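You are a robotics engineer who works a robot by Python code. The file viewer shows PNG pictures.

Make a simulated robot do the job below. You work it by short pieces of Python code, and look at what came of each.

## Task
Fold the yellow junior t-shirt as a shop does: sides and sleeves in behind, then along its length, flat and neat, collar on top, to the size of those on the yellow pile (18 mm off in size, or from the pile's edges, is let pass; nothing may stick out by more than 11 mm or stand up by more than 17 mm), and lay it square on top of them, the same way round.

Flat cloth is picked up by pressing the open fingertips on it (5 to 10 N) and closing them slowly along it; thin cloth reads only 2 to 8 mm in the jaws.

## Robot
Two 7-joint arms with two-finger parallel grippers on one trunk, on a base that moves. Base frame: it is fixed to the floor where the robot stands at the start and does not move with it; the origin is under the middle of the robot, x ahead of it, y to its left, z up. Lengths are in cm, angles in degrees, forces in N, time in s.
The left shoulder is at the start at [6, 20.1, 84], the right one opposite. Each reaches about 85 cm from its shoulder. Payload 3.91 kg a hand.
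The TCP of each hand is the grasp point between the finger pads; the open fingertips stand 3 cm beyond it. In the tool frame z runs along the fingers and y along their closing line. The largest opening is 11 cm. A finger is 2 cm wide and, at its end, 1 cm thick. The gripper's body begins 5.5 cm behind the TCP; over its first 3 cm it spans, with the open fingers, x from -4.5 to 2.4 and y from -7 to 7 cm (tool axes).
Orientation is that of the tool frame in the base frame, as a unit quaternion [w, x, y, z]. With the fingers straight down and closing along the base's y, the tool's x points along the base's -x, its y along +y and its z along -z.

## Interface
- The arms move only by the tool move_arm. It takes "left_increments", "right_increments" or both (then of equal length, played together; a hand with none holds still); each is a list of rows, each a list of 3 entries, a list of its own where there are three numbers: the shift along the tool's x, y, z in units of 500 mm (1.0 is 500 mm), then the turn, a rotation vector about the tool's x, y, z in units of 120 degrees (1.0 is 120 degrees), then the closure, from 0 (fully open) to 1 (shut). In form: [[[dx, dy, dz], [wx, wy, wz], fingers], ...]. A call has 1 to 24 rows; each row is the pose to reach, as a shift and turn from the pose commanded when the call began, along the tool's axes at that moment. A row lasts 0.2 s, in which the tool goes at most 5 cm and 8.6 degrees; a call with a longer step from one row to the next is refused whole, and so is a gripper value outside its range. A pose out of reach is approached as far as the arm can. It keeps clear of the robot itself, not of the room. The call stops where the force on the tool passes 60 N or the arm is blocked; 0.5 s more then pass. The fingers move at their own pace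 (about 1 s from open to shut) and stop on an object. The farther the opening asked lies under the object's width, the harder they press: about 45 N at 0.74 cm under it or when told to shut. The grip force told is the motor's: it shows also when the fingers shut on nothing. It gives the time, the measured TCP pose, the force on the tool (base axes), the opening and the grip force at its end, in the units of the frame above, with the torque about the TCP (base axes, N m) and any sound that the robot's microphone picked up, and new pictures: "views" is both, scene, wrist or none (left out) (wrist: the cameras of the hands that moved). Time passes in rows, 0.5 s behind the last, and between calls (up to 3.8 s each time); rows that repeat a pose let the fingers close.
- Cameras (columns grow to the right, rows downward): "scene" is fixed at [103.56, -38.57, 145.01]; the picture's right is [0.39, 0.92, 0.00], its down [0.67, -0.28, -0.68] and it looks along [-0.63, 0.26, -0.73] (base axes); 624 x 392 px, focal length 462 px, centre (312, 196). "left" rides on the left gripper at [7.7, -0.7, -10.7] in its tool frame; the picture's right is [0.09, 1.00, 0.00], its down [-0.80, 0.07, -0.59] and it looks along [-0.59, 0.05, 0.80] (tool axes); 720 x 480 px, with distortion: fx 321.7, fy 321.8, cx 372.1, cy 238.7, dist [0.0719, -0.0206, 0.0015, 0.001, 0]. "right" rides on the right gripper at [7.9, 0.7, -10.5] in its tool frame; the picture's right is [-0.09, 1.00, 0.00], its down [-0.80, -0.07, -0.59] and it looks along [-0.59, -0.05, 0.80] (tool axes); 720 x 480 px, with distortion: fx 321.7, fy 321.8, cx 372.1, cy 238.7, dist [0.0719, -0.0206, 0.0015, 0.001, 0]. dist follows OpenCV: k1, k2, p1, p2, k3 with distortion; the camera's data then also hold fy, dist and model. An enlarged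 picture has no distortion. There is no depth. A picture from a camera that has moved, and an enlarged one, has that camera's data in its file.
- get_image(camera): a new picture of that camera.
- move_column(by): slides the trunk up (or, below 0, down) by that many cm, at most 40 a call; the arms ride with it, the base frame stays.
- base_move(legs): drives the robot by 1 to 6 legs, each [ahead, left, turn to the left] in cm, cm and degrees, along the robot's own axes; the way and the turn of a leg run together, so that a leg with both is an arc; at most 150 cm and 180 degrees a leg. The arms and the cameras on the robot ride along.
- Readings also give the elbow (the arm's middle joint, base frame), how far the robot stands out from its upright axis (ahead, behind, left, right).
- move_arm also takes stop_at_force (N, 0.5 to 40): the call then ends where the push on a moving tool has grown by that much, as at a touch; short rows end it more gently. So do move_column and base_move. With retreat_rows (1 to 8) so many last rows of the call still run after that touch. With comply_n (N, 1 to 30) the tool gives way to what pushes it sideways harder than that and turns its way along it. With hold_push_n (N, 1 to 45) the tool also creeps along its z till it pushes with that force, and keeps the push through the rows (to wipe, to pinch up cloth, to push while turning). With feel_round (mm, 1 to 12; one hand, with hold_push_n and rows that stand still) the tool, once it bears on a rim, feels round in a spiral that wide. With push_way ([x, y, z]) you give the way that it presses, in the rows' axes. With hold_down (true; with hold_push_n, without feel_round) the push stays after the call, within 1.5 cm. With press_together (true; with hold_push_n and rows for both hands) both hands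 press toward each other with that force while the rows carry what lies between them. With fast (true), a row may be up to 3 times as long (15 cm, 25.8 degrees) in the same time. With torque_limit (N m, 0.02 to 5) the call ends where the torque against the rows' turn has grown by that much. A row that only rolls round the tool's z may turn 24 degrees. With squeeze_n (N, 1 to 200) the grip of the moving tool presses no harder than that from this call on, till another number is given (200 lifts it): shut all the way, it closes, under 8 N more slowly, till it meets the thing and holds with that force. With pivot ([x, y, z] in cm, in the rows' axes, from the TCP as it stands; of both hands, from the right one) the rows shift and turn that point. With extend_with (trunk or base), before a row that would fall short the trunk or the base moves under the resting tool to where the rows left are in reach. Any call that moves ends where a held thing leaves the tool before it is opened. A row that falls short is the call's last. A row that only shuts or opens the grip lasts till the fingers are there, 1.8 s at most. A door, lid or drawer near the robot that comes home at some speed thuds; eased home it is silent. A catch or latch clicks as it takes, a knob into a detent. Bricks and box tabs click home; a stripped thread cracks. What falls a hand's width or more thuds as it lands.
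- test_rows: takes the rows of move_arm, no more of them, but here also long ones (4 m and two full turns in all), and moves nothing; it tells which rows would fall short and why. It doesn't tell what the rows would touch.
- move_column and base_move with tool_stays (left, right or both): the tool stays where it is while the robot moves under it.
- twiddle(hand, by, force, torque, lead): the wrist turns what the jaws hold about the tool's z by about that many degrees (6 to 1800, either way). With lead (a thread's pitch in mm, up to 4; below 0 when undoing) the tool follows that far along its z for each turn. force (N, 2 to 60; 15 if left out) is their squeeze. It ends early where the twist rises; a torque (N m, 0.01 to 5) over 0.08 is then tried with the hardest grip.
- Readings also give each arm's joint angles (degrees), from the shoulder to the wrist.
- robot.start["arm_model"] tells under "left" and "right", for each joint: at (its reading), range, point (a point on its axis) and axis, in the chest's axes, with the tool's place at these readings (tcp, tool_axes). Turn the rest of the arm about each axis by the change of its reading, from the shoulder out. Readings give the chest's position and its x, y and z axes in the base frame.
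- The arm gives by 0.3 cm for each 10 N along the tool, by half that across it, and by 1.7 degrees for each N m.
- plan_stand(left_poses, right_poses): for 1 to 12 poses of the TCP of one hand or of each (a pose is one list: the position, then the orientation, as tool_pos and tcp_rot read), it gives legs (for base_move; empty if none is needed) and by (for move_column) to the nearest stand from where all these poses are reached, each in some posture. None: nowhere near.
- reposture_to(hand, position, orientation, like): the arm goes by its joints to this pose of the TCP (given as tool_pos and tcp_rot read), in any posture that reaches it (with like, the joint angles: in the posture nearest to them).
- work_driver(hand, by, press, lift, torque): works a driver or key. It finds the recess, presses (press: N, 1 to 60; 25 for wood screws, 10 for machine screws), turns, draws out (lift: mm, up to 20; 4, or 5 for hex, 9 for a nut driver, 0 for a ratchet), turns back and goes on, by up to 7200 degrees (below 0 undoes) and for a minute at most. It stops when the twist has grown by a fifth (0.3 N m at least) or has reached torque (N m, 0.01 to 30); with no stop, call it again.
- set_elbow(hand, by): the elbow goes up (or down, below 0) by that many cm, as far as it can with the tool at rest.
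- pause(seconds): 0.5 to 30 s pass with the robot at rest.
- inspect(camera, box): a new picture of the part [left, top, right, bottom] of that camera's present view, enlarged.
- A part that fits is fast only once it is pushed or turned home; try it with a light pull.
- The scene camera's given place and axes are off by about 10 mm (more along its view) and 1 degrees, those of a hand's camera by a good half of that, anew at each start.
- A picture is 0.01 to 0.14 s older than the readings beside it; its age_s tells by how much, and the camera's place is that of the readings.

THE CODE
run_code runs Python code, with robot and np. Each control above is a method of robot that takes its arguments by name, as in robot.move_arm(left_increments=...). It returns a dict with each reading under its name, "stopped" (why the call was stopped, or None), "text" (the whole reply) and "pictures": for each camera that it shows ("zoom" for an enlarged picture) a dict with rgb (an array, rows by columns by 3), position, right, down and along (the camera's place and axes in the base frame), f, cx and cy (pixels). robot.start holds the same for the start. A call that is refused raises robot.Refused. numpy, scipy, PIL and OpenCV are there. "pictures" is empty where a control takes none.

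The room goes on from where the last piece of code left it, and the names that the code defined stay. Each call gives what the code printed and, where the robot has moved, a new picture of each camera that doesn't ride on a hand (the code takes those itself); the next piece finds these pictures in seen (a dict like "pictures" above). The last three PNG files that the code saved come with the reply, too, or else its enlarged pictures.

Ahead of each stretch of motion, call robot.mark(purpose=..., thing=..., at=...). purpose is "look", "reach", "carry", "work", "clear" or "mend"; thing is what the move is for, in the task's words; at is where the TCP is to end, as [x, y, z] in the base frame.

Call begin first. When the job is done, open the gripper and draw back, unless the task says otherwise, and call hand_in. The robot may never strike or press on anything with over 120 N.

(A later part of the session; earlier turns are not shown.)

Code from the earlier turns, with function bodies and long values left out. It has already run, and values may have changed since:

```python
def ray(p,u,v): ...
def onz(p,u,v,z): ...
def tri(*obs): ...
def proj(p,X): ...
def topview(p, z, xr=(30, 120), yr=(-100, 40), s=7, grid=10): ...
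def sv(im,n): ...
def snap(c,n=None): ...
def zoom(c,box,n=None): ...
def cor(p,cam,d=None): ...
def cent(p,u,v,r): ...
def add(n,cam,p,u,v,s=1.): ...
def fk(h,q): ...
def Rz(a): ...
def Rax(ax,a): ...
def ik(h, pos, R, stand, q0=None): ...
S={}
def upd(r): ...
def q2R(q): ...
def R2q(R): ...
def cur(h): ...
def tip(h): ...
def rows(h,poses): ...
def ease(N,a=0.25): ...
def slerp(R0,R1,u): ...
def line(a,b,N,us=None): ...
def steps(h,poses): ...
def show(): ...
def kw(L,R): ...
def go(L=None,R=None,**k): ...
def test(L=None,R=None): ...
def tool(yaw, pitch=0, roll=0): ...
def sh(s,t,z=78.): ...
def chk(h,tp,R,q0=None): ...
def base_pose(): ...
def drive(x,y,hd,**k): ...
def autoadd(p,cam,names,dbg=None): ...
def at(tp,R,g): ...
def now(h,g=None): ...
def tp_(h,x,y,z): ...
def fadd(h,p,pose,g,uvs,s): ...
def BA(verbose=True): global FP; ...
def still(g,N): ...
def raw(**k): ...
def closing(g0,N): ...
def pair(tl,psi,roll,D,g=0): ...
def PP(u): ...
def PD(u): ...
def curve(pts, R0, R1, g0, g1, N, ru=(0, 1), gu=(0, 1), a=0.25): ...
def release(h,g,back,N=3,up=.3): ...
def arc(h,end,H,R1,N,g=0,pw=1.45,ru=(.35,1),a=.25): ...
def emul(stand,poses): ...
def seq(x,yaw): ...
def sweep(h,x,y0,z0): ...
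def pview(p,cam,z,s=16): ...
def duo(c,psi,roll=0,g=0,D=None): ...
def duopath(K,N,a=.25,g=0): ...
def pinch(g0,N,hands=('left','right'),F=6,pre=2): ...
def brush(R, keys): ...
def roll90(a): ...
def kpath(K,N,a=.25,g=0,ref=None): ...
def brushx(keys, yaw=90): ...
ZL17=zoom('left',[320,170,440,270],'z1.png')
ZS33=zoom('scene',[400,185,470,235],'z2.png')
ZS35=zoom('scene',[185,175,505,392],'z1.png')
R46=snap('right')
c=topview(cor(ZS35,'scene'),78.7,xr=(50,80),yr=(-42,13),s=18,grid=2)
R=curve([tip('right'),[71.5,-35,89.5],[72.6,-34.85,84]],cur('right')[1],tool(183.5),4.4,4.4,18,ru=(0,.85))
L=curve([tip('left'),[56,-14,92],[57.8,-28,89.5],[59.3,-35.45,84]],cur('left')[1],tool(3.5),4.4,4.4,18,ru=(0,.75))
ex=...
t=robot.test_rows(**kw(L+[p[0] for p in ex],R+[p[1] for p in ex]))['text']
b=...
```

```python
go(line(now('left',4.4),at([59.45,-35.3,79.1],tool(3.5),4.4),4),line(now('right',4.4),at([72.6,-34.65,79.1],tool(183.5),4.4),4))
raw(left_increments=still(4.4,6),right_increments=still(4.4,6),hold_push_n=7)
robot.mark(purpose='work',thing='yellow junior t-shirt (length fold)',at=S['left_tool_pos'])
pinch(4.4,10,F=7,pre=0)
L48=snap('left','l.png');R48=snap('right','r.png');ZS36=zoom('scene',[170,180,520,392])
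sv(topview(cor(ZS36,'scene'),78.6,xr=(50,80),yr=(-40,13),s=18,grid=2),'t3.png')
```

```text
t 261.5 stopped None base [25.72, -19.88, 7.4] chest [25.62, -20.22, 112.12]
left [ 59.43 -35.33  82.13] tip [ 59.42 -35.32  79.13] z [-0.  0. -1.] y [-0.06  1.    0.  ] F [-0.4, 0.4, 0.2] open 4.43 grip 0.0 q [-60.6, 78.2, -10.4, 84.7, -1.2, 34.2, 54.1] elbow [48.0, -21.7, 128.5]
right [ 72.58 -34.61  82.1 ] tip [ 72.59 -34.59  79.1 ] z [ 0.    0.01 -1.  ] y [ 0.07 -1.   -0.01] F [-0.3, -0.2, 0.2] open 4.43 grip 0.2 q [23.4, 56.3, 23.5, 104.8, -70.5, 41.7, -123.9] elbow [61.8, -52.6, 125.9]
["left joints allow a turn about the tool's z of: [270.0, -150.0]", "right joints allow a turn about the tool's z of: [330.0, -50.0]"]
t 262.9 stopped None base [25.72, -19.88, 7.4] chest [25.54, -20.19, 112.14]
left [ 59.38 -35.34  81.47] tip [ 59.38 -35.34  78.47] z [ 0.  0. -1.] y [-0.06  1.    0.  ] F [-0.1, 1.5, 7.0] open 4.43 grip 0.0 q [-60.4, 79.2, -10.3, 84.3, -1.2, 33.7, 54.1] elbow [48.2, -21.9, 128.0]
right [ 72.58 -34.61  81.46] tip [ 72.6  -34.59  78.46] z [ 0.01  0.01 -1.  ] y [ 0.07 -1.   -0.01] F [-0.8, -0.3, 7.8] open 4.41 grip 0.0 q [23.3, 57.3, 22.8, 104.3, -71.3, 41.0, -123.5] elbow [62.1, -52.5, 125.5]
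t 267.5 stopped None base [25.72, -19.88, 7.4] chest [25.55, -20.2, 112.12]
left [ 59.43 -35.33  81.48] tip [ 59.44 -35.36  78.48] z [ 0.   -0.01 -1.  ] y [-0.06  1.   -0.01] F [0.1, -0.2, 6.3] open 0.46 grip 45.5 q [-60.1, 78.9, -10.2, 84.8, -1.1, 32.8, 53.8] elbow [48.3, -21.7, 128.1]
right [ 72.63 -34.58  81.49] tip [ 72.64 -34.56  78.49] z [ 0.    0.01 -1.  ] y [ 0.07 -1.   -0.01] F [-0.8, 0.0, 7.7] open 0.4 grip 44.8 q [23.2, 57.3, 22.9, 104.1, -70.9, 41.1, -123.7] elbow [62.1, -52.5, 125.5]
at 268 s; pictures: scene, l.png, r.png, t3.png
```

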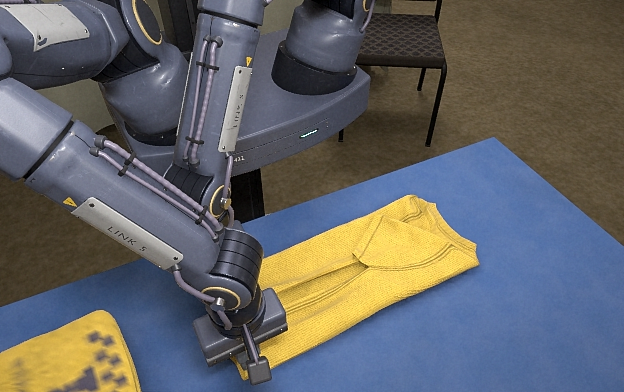

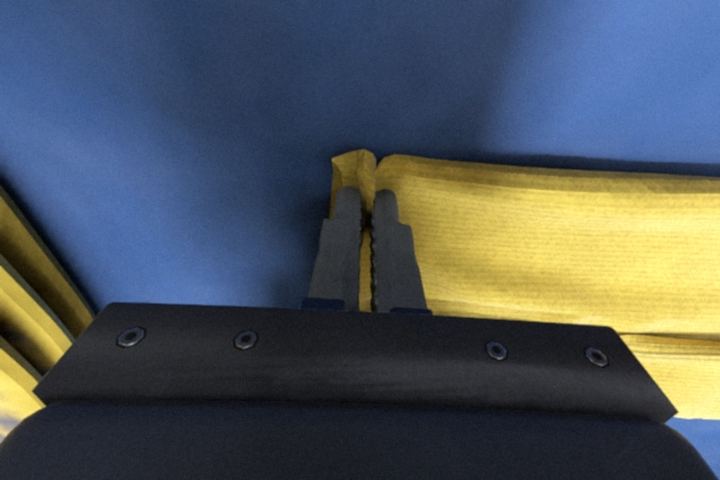

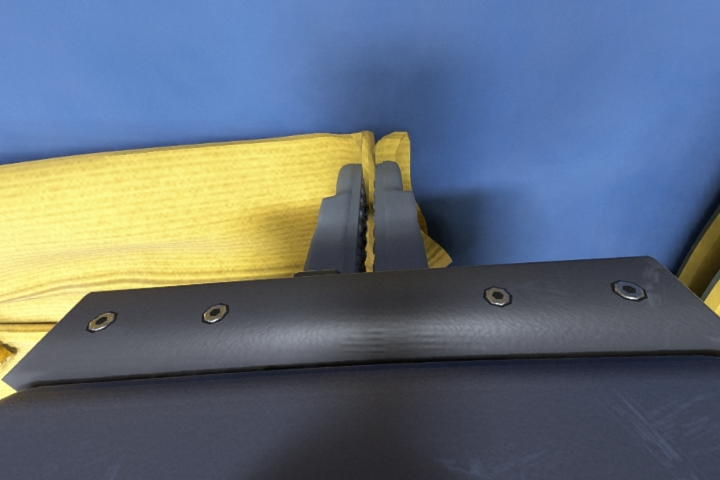

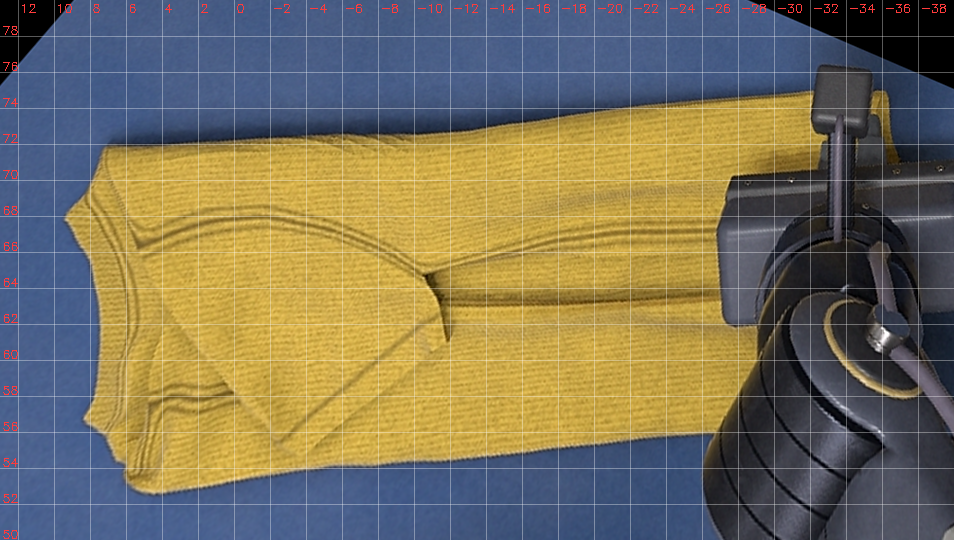

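```python
D2=np.linalg.norm((tip('left')-tip('right'))[:2]);print(D2)
a_,b_=duo([62.85,4.2,80.55],4.8)
L=arc('left',a_[0]+3*a_[1][:,2],18.5,a_[1],24,a=.2);R=arc('right',b_[0]+3*b_[1][:,2],18.5,b_[1],24,a=.2)
t=robot.test_rows(**kw(L,R))['text'];print(t,steps('left',L),steps('right',R))
if t.startswith('every row'):
    robot.mark(purpose='work',thing='yellow junior t-shirt (length fold)',at=L[-1][0].tolist())
    go(L,R)
    L49=snap('left','l.png');R49=snap('right');ZS37=zoom('scene',[290,175,510,325],'z1.png')
    a=topview(cor(L49,'left'),79,xr=(50,78),yr=(-16,12),s=17,grid=2);b=topview(cor(R49,'right'),79,xr=(50,78),yr=(-16,12),s=17,grid=2);c=topview(cor(ZS37,'scene'),79.3,xr=(50,78),yr=(-18,12),s=17,grid=2)
    sv(np.hstack([a,b,c]),'t2.png')
```

```text
13.22871246058915
every row is in reach (np.float64(2.6636464323456623), np.float64(0.12801673434766364)) (np.float64(2.6755547373386444), np.float64(0.11411283273521892))
t 273.5 stopped None base [25.72, -19.88, 7.4] chest [25.62, -19.97, 112.03]
left [56.18  3.7  83.44] tip [56.17  3.71 80.44] z [-0.  0. -1.] y [-0.08  1.    0.  ] F [0.3, 0.1, 0.2] open 0.46 grip 44.8 q [-17.3, 50.0, -24.3, 127.9, -20.1, 5.4, 18.3] elbow [53.1, 4.1, 135.1]
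right [69.55  4.77 83.19] tip [69.56  4.75 80.19] z [ 0.   -0.01 -1.  ] y [ 0.08 -1.    0.01] F [-1.4, -0.1, 1.0] open 0.38 grip 44.8 q [-25.5, 88.1, 29.7, 57.3, -55.8, 63.1, -108.8] elbow [62.5, -22.1, 118.1]
["left joints allow a turn about the tool's z of: [240.0, -240.0]", "right joints allow a turn about the tool's z of: [310.0, -60.0]"]
at 274 s; pictures: scene, l.png, z1.png, t2.png
```

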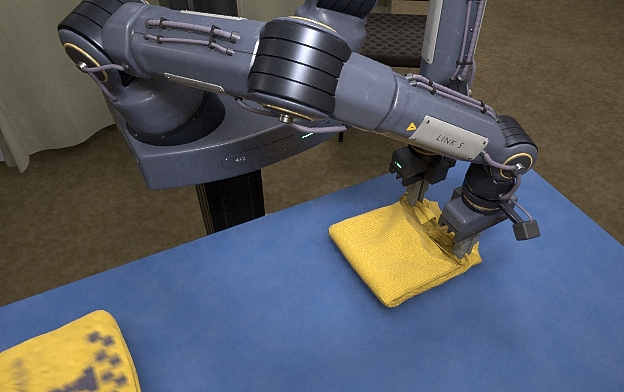

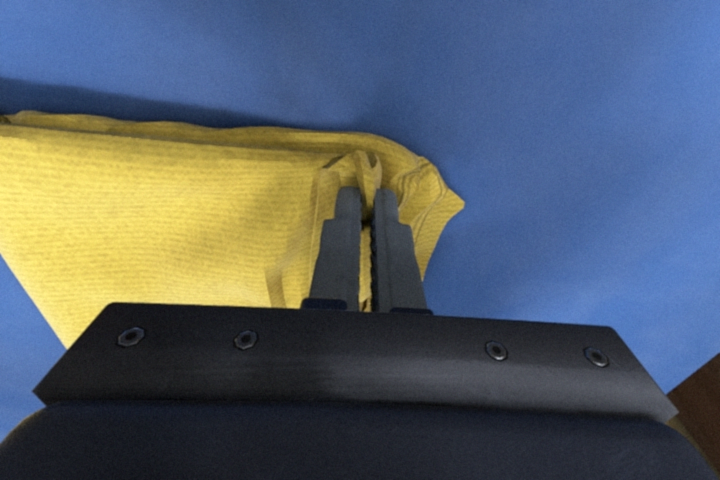

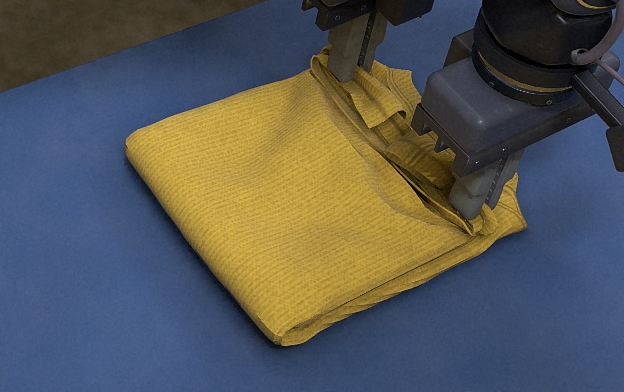

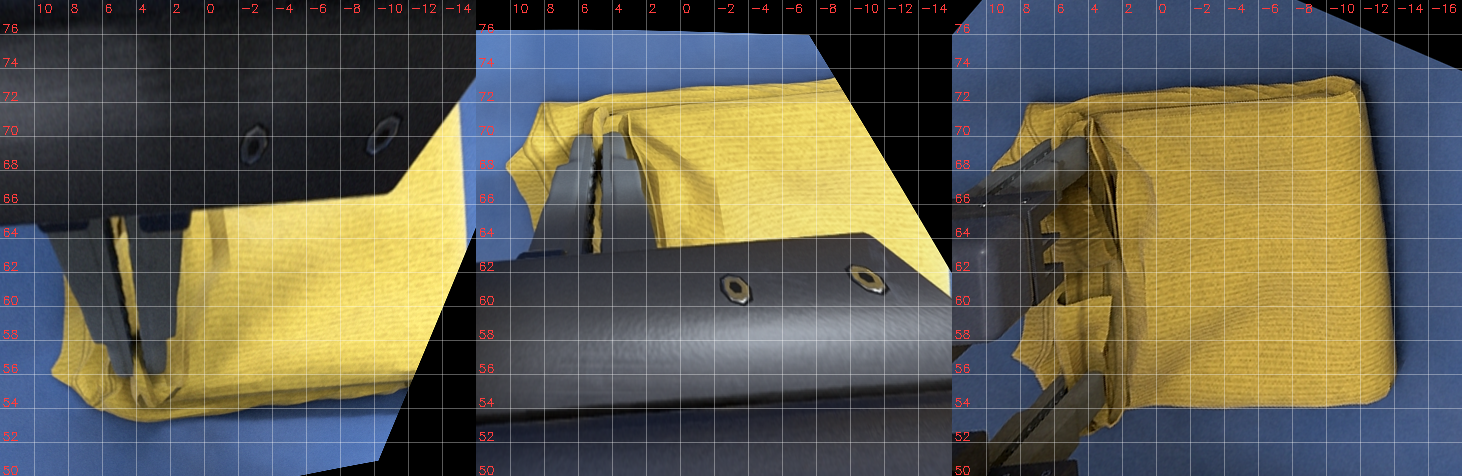

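```python
z=zoom('scene',[385,180,495,280],'z1.png')
z=zoom('left',[240,120,480,310],'z2.png')
z=zoom('right',[260,90,520,280],'z3.png')
```

```text
at 274 s; pictures: z1.png, z2.png, z3.png
```

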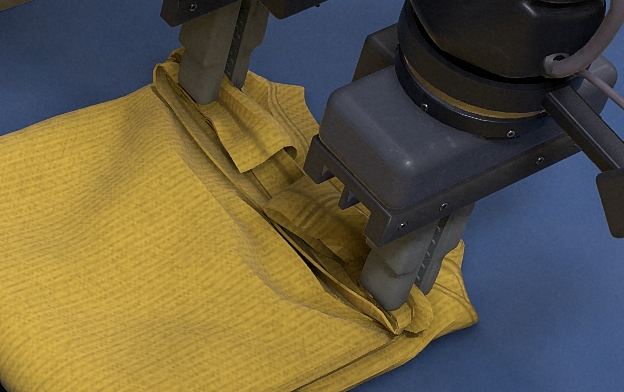

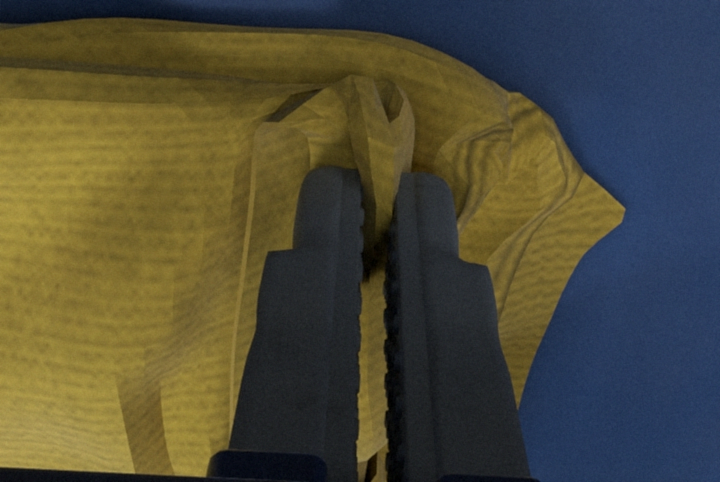

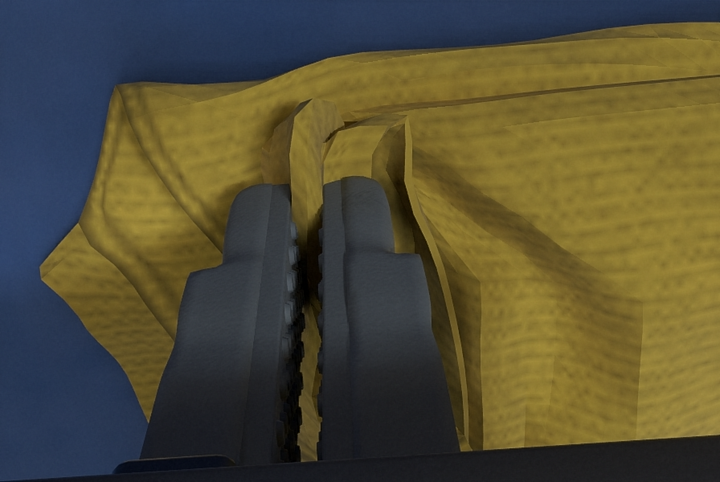

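```python
psi=4.8;ev=np.array([-np.sin(np.radians(psi)),np.cos(np.radians(psi)),0])
def sweep2(h,keys,dx=0):
    # keys: position of the trailing pad face along the strip (from the present centre), z, opening
    R=cur(h)[1];t=tip(h);nv=np.array([ev[1],-ev[0],0])
    return [at(np.r_[(t+ev*(d+g/2)+nv*dx*min(1,i/3))[:2],z],R,g) for i,(d,z,g) in enumerate(keys)]
keys=[(-1.2,81,2.4),(-2.5,81.6,5),(-3.6,81.7,7),(-3.9,81,7),(-3.8,80.4,7),(-3,80.35,6.6),(-2,80.3,6.2),(-1,80.25,5.8),(0,80.2,5.4),(1,80.15,5),(2,80.15,4.6),(3,80.1,4.2),(4,80.05,4.2),(5,80.05,4.2),(5.8,80.2,4.2),(6,81.2,4.2),(5.5,83.5,4.2),(3.5,86.5,4.2),(0,89.3,4.2),(-4,91.2,4.2),(-7,92,4.2)]
L=sweep2('left',[(d,z+.12,g) for d,z,g in keys],.5);R=sweep2('right',keys,-.5)
t=robot.test_rows(**kw(L,R))['text'];print(t,steps('left',L),steps('right',R))
if t.startswith('every row'):
    robot.mark(purpose='clear',thing='yellow junior t-shirt (hem)',at=L[-1][0].tolist())
    go(L,R)
    L50=snap('left','l.png');R50=snap('right');ZS38=zoom('scene',[300,180,510,322],'z1.png')
    a=topview(cor(L50,'left'),79.8,xr=(50,78),yr=(-17,13),s=16,grid=2);b=topview(cor(R50,'right'),79.8,xr=(50,78),yr=(-17,13),s=16,grid=2);c=topview(cor(ZS38,'scene'),79.8,xr=(50,78),yr=(-17,13),s=16,grid=2)
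    sv(np.hstack([a,b,c]),'t2.png')
```

```text
every row is in reach (np.float64(4.482186966202992), np.float64(0.0)) (np.float64(4.482186966202994), np.float64(0.0))
t 278.3 stopped None base [25.72, -19.88, 7.4] chest [25.6, -19.96, 112.05]
left [57.08 -1.28 95.11] tip [57.07 -1.26 92.11] z [-0.    0.01 -1.  ] y [-0.09  1.    0.01] F [-0.2, 0.2, -0.2] open 4.26 grip 0.1 q [-31.9, 29.5, -21.2, 128.1, -19.7, 30.2, 27.8] elbow [42.4, 4.3, 142.7]
right [69.5  -0.14 94.93] tip [69.49 -0.15 91.93] z [-0. -0. -1.] y [ 0.08 -1.    0.  ] F [-0.4, 0.3, -0.2] open 4.12 grip 0.0 q [-20.7, 70.7, 34.9, 71.4, -53.0, 69.8, -107.7] elbow [62.7, -28.7, 126.4]
["left joints allow a turn about the tool's z of: [160.0, -160.0]", "right joints allow a turn about the tool's z of: [160.0, -70.0]"]
at 278 s; pictures: scene, l.png, z1.png, t2.png
```

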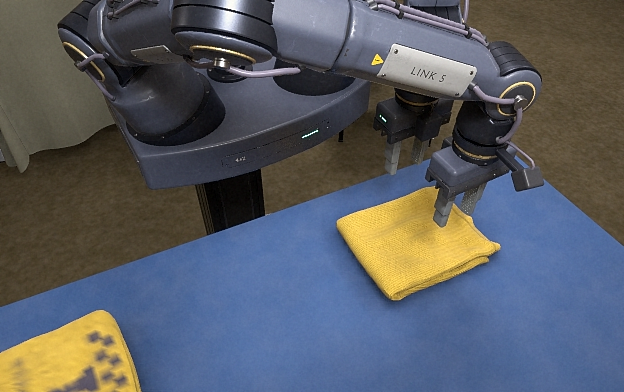

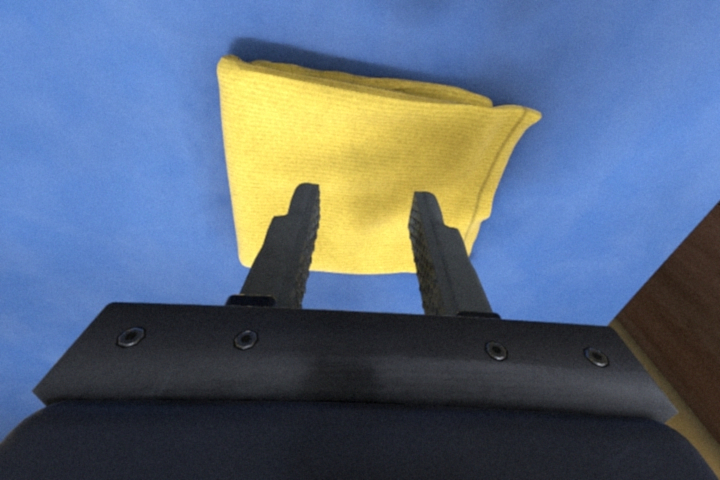

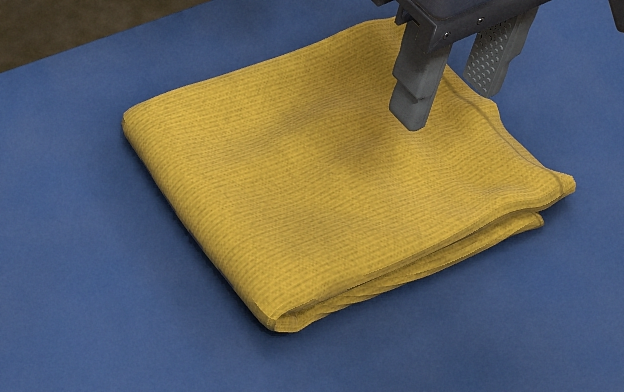

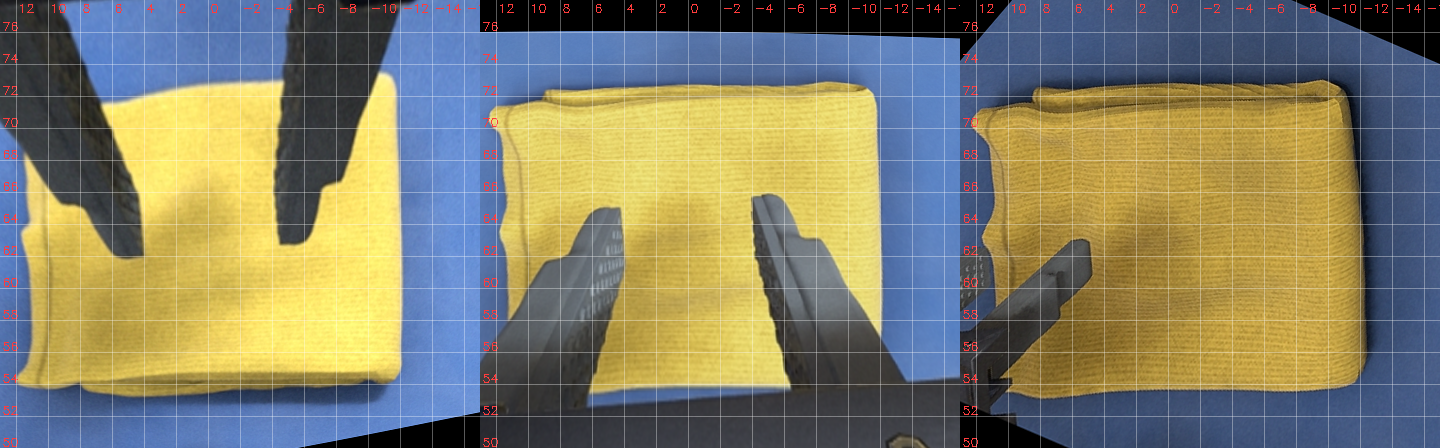

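```python
import inspect as _i
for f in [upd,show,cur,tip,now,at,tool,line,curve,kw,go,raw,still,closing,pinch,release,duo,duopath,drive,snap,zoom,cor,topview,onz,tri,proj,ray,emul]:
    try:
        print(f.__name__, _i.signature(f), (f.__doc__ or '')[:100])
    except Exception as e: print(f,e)
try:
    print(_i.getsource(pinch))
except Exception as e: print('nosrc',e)
print(D2)
print(tip('left'),tip('right'))
pl=snap('left','l.png'); pr=snap('right','r.png'); ps=snap('scene','s.png')
```

```text
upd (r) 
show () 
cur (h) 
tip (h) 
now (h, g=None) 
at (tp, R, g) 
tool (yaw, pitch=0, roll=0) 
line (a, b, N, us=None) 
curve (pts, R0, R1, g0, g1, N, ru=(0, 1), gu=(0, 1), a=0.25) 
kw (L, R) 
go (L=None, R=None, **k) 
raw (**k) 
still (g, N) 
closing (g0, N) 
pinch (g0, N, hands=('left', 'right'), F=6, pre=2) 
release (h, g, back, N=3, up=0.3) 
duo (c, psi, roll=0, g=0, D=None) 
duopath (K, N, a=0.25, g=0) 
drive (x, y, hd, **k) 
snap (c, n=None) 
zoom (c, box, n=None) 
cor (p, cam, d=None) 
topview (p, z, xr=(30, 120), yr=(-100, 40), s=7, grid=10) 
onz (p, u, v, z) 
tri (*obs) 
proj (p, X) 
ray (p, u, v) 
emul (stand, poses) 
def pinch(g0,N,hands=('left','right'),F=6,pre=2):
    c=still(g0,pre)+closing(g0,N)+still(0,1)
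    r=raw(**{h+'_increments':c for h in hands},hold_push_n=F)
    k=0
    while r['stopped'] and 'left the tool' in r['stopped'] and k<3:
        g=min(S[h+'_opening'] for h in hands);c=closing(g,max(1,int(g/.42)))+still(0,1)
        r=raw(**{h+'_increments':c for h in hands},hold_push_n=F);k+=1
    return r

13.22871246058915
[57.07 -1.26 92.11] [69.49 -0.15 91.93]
at 278 s; pictures: l.png, r.png, s.png
```

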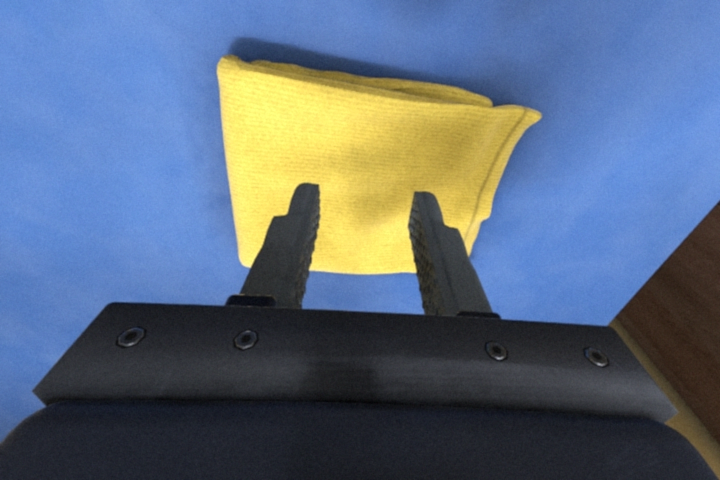

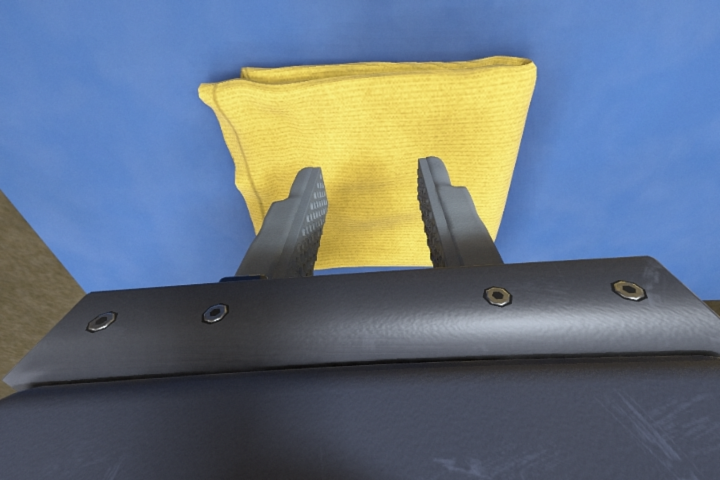

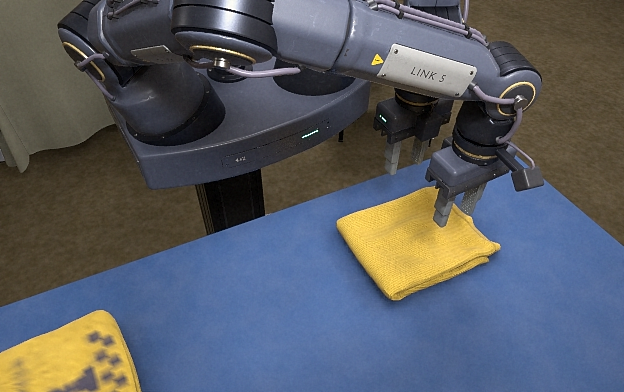

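```python
cl=cor(pl,'left');cr=cor(pr,'right');cs=cor(ps,'scene')
ims=[topview(c,79.5,(48,79),(-18,18),s=16,grid=5) for c in (cl,cr,cs)]
sv(np.hstack(ims),'tv.png')
z1=zoom('left',[190,30,370,150],'z1.png')
z2=zoom('right',[400,30,580,150],'z2.png')
```

```text
at 278 s; pictures: tv.png, z1.png, z2.png
```

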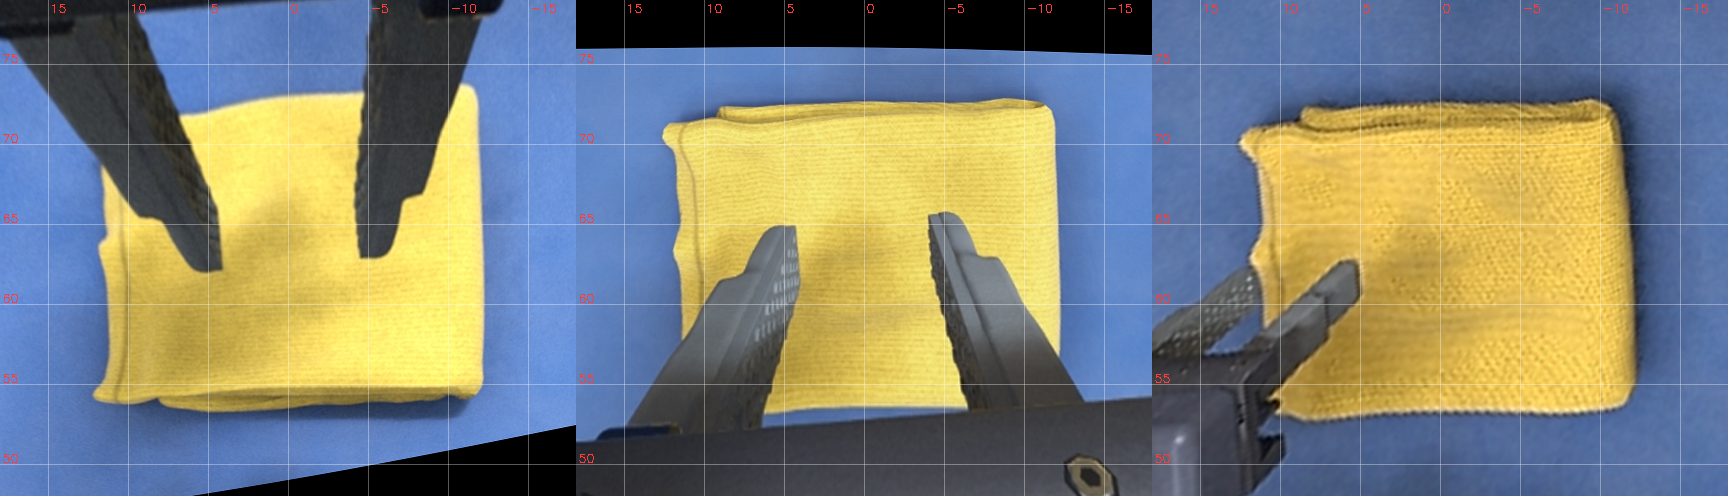

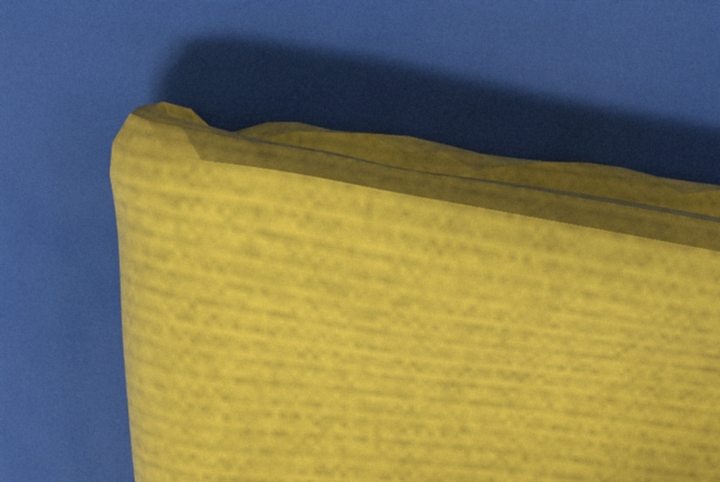

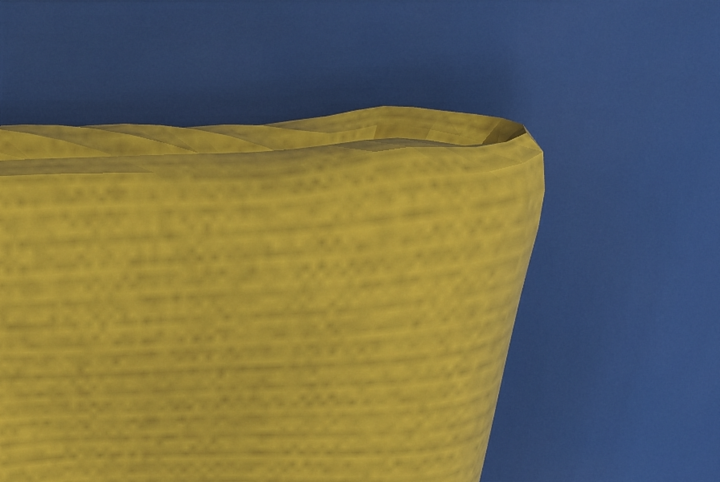

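```python
D2=13.0
c0=np.array([63.4,-10.4,83.3])
Lt,Rt=duo(c0,1.0,0,4.0)
def appr(h,T,N=6):
    p,R=cur(h);t0=tip(h);t1=T[0]+3*T[1][:,2]
    mid=t0+(t1-t0)*np.array([.7,.7,.45])
    return curve([t0,mid,t1],R,T[1],S[h+'_opening'],4.0,N)
La=appr('left',Lt);Ra=appr('right',Rt)
print(steps('left',La),steps('right',Ra))
Ld,Rd=duo([63.4,-10.4,79],1.0,0,4.0)
Lu,Ru=duopath([[63.4,-10.4,79,1,0],[63.6,-9,88,1.5,0],[65,-9.5,98,3,0],[66.5,-13,106.5,5,0],[69,-21,110.3,7,0],[71.5,-32,110.8,7.5,0]],14)
r=robot.test_rows(**kw(La+[Ld]+Lu,Ra+[Rd]+Ru));print(r['text'])
```

```text
(np.float64(2.761073035341187), np.float64(0.7944959311073634)) (np.float64(2.8832807992257066), np.float64(0.7468147296116212))
left hand would fall short: row 20, 21 (row 20: the arm would meet the other arm; short by 1.0 cm and 0.0 degrees; no clear posture reaches the last pose from here; it does with the base 14.1 cm ahead and 14.1 to the left; with extend_with the robot looks for a place from which the rows are in reach)
at 278 s; pictures: scene
```

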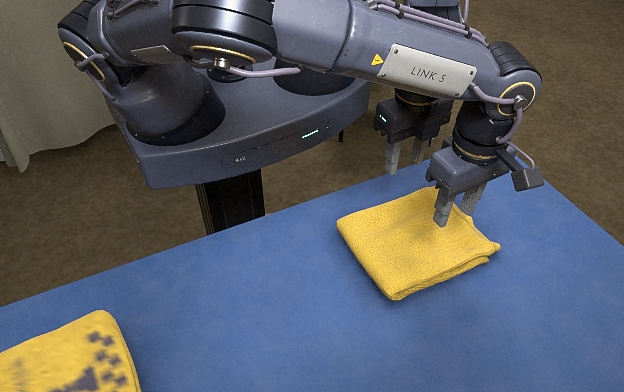

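```python
print(S['stands out'],base_pose())
def tst(L,R):
    t=robot.test_rows(**kw(L,R))['text'];return t[:330].replace('\n',' | ')
for D in (13.0,12.4):
  D2=D
  for stand in [(25.5,-65,7.5),(27,-68,7.5),(27,-70,7.5),(29,-68,7.5),(24,-68,7.5)]:
    Lp,Rp=duopath([[71.9,-77,110.8,7.5,0],[71.7,-75.5,106,7.5,-3],[70.2,-64,95.5,7.5,-12],[68.48,-51.2,86.4,7.5,-22]],10)
    l0,r0=duo([71.9,-77,110.8],7.5)
    L=emul(stand,[l0]+Lp);R=emul(stand,[r0]+Rp)
    Lu,Ru=duopath([[63.4,-10.4,79,1,0],[63.6,-9,88,1.5,0],[65,-9.5,98,3,0],[66.5,-13,106.5,5,0],list((L[0][0]+R[0][0])/2+[0,0,-3])+[7.5,0]],8)
    Ld,Rd=duo([63.4,-10.4,79],1.0,0,4.0)
    print(D,stand,np.round((L[0][0]+R[0][0])/2,1),tst([Ld]+Lu+L,[Rd]+Ru+R))
D2=13.0
```

```text
[57.0, 29.0, 30.0, 29.0] (array([ 25.6 , -19.96]), np.float64(7.5507220273435545))
13.0 (25.5, -65, 7.5) [ 72.  -31.9 113.8] left hand would fall short: row 9, 10, 11 (row 9: the arm would meet the other arm; short by 2.2 cm and 0.0 degrees; the last pose is in reach with the trunk moved by -5.0 cm; with extend_with the robot looks for a place from which the rows are in reach)
13.0 (27, -68, 7.5) [ 70.5 -28.9 113.8] every row is in reach
13.0 (27, -70, 7.5) [ 70.5 -26.9 113.8] every row is in reach
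13.0 (29, -68, 7.5) [ 68.5 -28.9 113.8] every row is in reach
13.0 (24, -68, 7.5) [ 73.5 -28.9 113.8] left hand would fall short: row 9, 10, 11 (row 9: the arm would meet the other arm; short by 0.5 cm and 0.0 degrees; the last pose is in reach with the trunk moved by -35.0 cm; with extend_with the robot looks for a place from which the rows are in reach)
12.4 (25.5, -65, 7.5) [ 72.  -31.9 113.8] left hand would fall short: row 9, 10, 11 (row 9: the arm would meet the other arm; short by 3.3 cm and 0.0 degrees; the last pose is in reach with the trunk moved by -5.0 cm; with extend_with the robot looks for a place from which the rows are in reach)
12.4 (27, -68, 7.5) [ 70.5 -28.9 113.8] every row is in reach
12.4 (27, -70, 7.5) [ 70.5 -26.9 113.8] every row is in reach
12.4 (29, -68, 7.5) [ 68.5 -28.9 113.8] every row is in reach
12.4 (24, -68, 7.5) [ 73.5 -28.9 113.8] left hand would fall short: row 9, 10, 11 (row 9: the arm would meet the other arm; short by 1.7 cm and 0.0 degrees; the last pose is in reach with the trunk moved by -35.0 cm; with extend_with the robot looks for a place from which the rows are in reach)
at 278 s; pictures: scene
```

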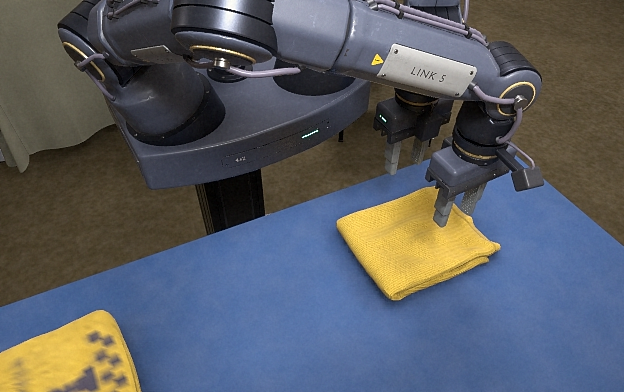

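```python
robot.mark(purpose='reach',thing='yellow junior t-shirt (its length fold)',at=[63.4,-10.4,82.0])
go(La,Ra)
pl=snap('left','l.png'); pr=snap('right','r.png')
cl=cor(pl,'left');cr=cor(pr,'right')
ims=[topview(c,79.1,(50,77),(-18,-2),s=26,grid=1) for c in (cl,cr)]
sv(np.hstack(ims),'tv.png')
```

```text
t 280.5 stopped None base [25.72, -19.88, 7.4] chest [25.62, -20.07, 112.0]
left [ 56.9  -10.54  86.27] tip [ 56.9  -10.53  83.27] z [-0.  0. -1.] y [-0.02  1.    0.  ] F [-0.2, 0.0, -0.1] open 3.95 grip 0.1 q [-40.1, 53.1, -17.2, 124.0, -16.3, 14.5, 38.3] elbow [50.4, -5.9, 137.1]
right [ 69.9  -10.36  86.37] tip [ 69.89 -10.35  83.37] z [-0.  0. -1.] y [ 0.02 -1.   -0.  ] F [-0.5, -0.1, 0.2] open 4.12 grip 0.1 q [-8.2, 68.4, 28.6, 89.5, -60.7, 54.1, -102.4] elbow [64.8, -35.2, 125.2]
["left joints allow a turn about the tool's z of: [260.0, -210.0]", "right joints allow a turn about the tool's z of: [300.0, -70.0]"]
at 281 s; pictures: scene, l.png, r.png, tv.png
```

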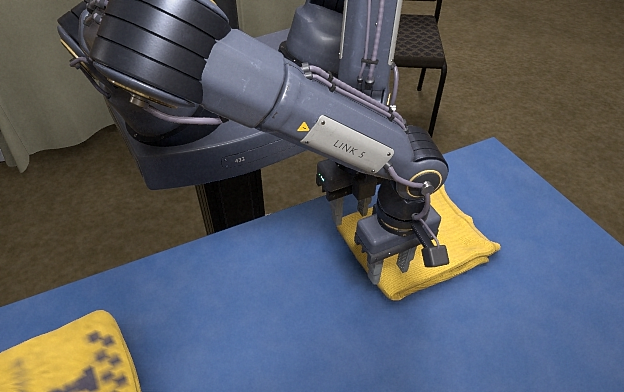

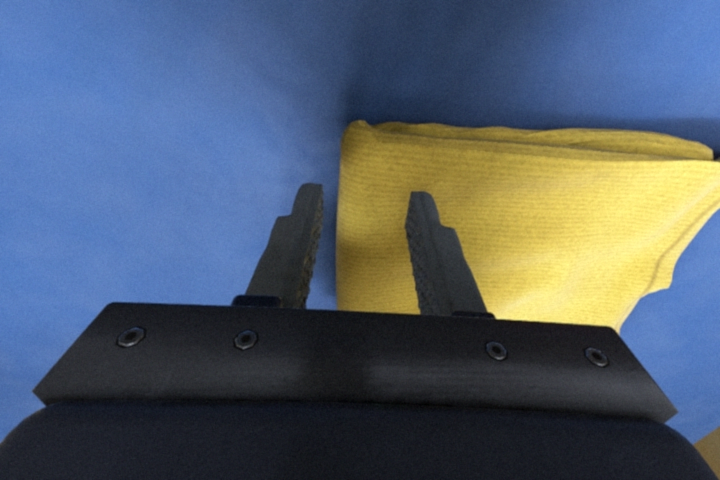

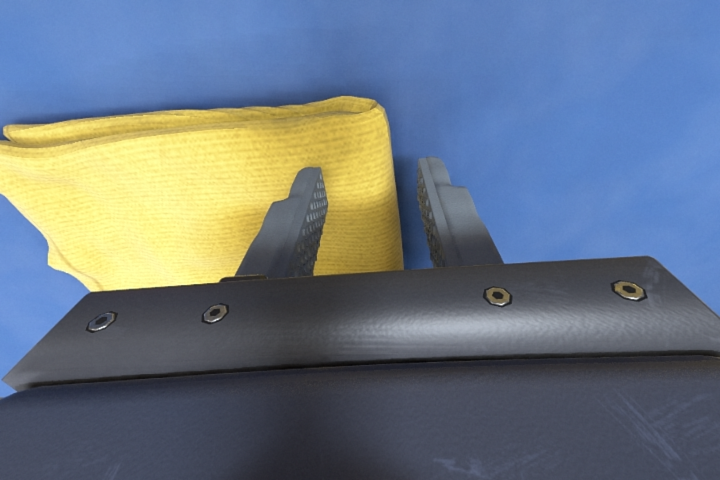

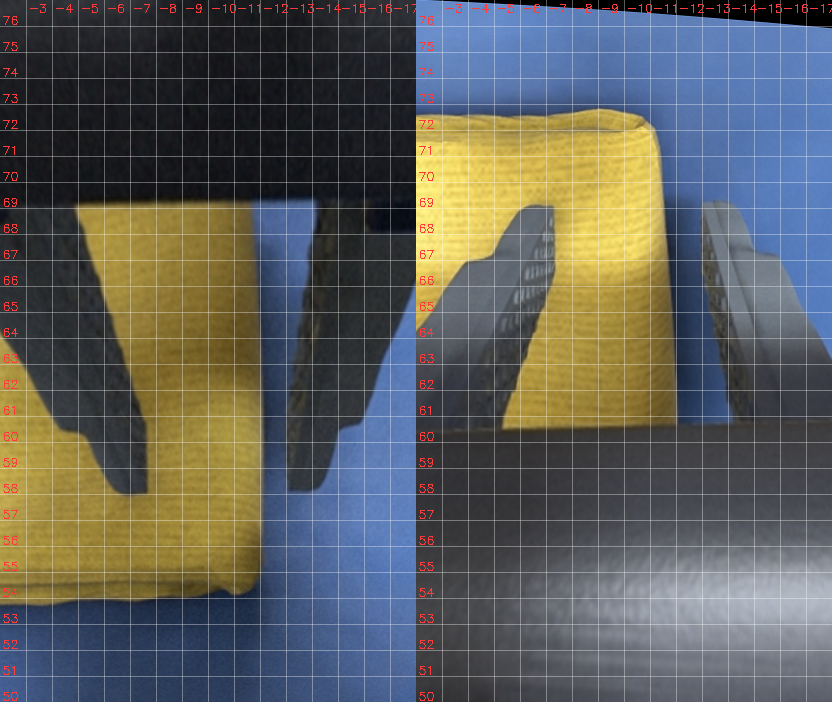

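```python
robot.mark(purpose='reach',thing='yellow junior t-shirt (its length fold)',at=[63.4,-10.2,82.0])
Lp=line(now('left',4.0),at([56.9,-10.45,79.9],tool(2.2),4.0),3)
Rp=line(now('right',4.0),at([69.85,-9.9,79.9],tool(182.2),4.0),3)
go(Lp,Rp)
raw(left_increments=still(4.0,8),right_increments=still(4.0,8),hold_push_n=6.5)
pl=snap('left','l.png'); pr=snap('right','r.png')
```

```text
t 281.6 stopped None base [25.72, -19.88, 7.4] chest [25.63, -20.07, 112.0]
left [ 56.9  -10.37  82.92] tip [ 56.91 -10.37  79.92] z [ 0.  0. -1.] y [-0.03  1.   -0.  ] F [-0.1, 0.2, -0.1] open 3.95 grip 0.1 q [-38.8, 59.6, -17.7, 122.7, -16.0, 8.7, 38.7] elbow [52.7, -7.5, 134.3]
right [69.91 -9.91 82.94] tip [69.91 -9.92 79.94] z [ 0. -0. -1.] y [ 0.03 -1.    0.  ] F [-0.3, 0.0, 0.9] open 4.12 grip 0.1 q [-8.8, 72.8, 26.2, 87.5, -63.1, 51.3, -101.8] elbow [65.4, -33.9, 123.1]
["left joints allow a turn about the tool's z of: [260.0, -220.0]", "right joints allow a turn about the tool's z of: [260.0, -70.0]"]
t 283.5 stopped None base [25.72, -19.88, 7.4] chest [25.6, -20.08, 112.01]
left [ 56.89 -10.41  81.94] tip [ 56.9  -10.4   78.94] z [ 0.  0. -1.] y [-0.03  1.    0.  ] F [-0.1, 0.2, 3.2] open 3.95 grip 0.1 q [-38.6, 61.7, -17.9, 122.1, -15.9, 7.4, 38.8] elbow [53.3, -8.1, 133.5]
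right [69.83 -9.88 82.1 ] tip [69.84 -9.87 79.1 ] z [ 0.  0. -1.] y [ 0.03 -1.   -0.  ] F [0.0, 0.3, 4.5] open 4.12 grip 0.1 q [-8.8, 73.8, 25.6, 87.3, -63.7, 50.2, -101.5] elbow [65.6, -33.6, 122.6]
at 283 s; pictures: scene, l.png, r.png
```

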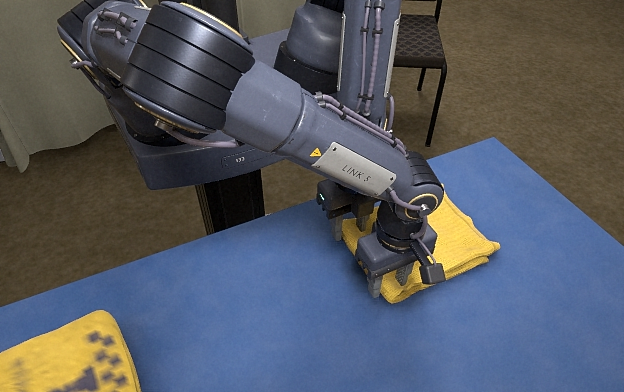

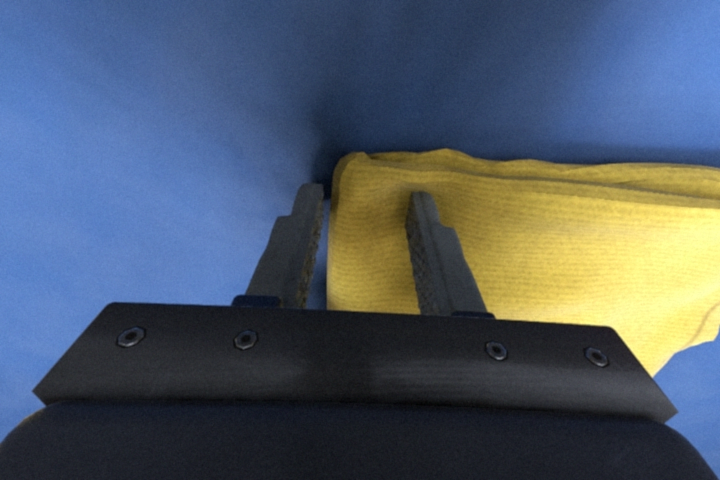

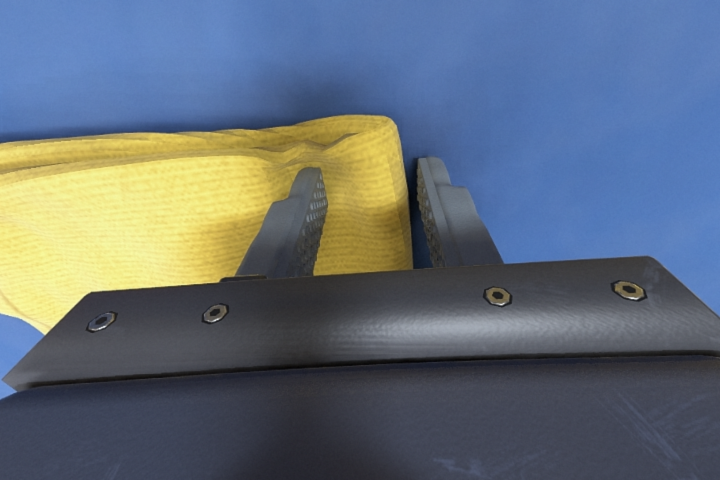

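```python
robot.mark(purpose='work',thing='yellow junior t-shirt (pinch its length fold)',at=[63.4,-10.2,81.9])
r=pinch(4.0,9,F=7,pre=3)
pl=snap('left','l.png'); pr=snap('right','r.png')
```

```text
t 291.4 stopped None base [25.72, -19.88, 7.4] chest [25.57, -20.09, 112.01]
left [ 56.93 -10.42  81.86] tip [ 56.94 -10.41  78.86] z [ 0.  0. -1.] y [-0.04  1.    0.  ] F [-0.3, 0.0, 6.6] open 0.78 grip 18.3 q [-38.5, 61.9, -17.9, 121.9, -15.8, 7.3, 38.8] elbow [53.4, -8.1, 133.4]
right [69.86 -9.83 82.07] tip [69.86 -9.84 79.07] z [ 0. -0. -1.] y [ 0.03 -1.    0.  ] F [-0.3, -0.2, 7.0] open 0.82 grip 21.5 q [-9.0, 74.0, 25.6, 86.8, -63.5, 50.6, -101.7] elbow [65.6, -33.5, 122.5]
at 291 s; pictures: scene, l.png, r.png
```

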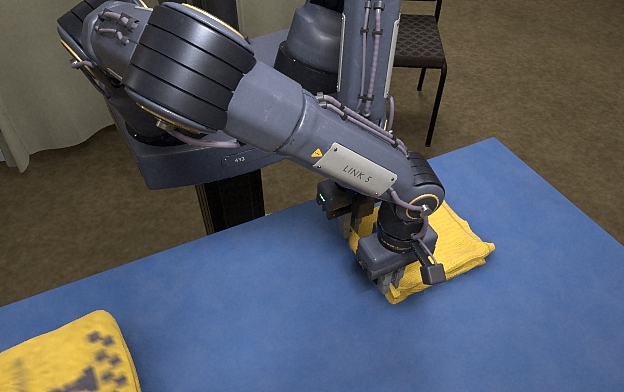

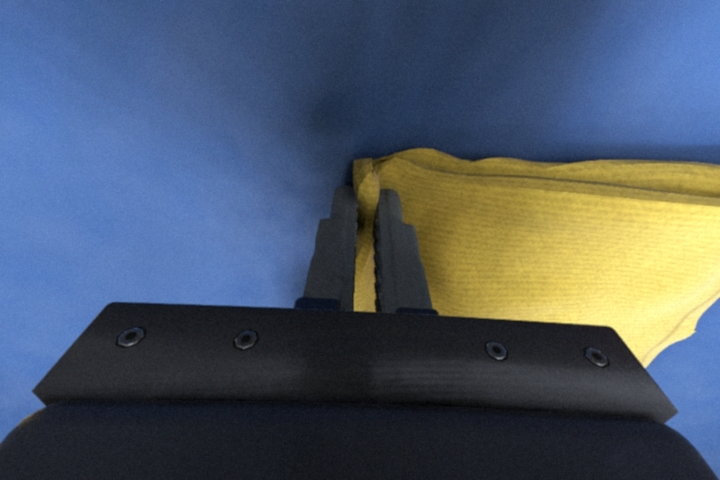

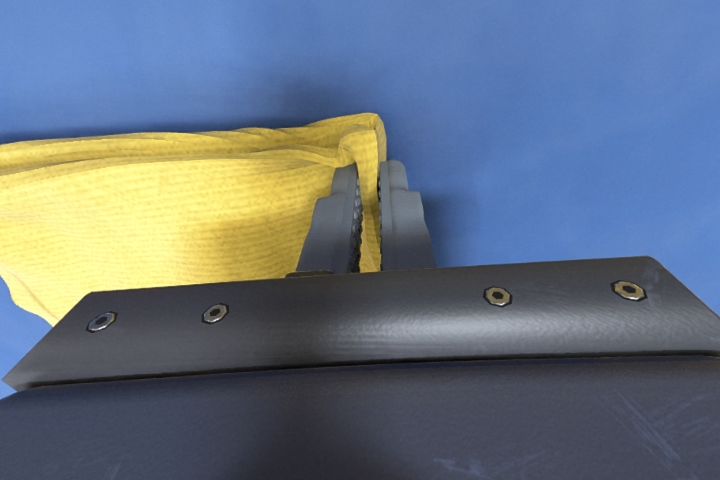

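```python
z1=zoom('left',[300,120,480,240],'z1.png')
z2=zoom('right',[270,90,450,210],'z2.png')
tl,tr=tip('left'),tip('right');D2=float(np.linalg.norm((tr-tl)[:2]));cc=(tl+tr)/2;psi0=np.degrees(np.arctan2(*(tr-tl)[1::-1]));print(D2,cc,psi0)
Lu,Ru=duopath([[*cc,psi0,0],[63.5,-9.0,87,2.6,0],[64.2,-8.2,96.5,3,0],[66,-11,105.5,4.5,0],[68.7,-19,110.3,6.7,0],[70.8,-28,110.8,7.5,0]],18)
print(steps('left',Lu),steps('right',Ru),tst(Lu,Ru))
cs=cor(seen['scene'],'scene');cl=cor(pl,'left');cr=cor(pr,'right')
ims=[topview(c,79.3,(48,79),(-18,18),s=16,grid=5) for c in (cl,cr,cs)]
sv(np.hstack(ims),'tv.png')
```

```text
12.931128667453008 [ 63.4  -10.12  78.97] 2.5609386245206016
(np.float64(3.4394760127689037), np.float64(0.8135850430724579)) (np.float64(3.35007381809619), np.float64(0.8135850430724492)) every row is in reach
at 291 s; pictures: scene, z1.png, z2.png, tv.png
```

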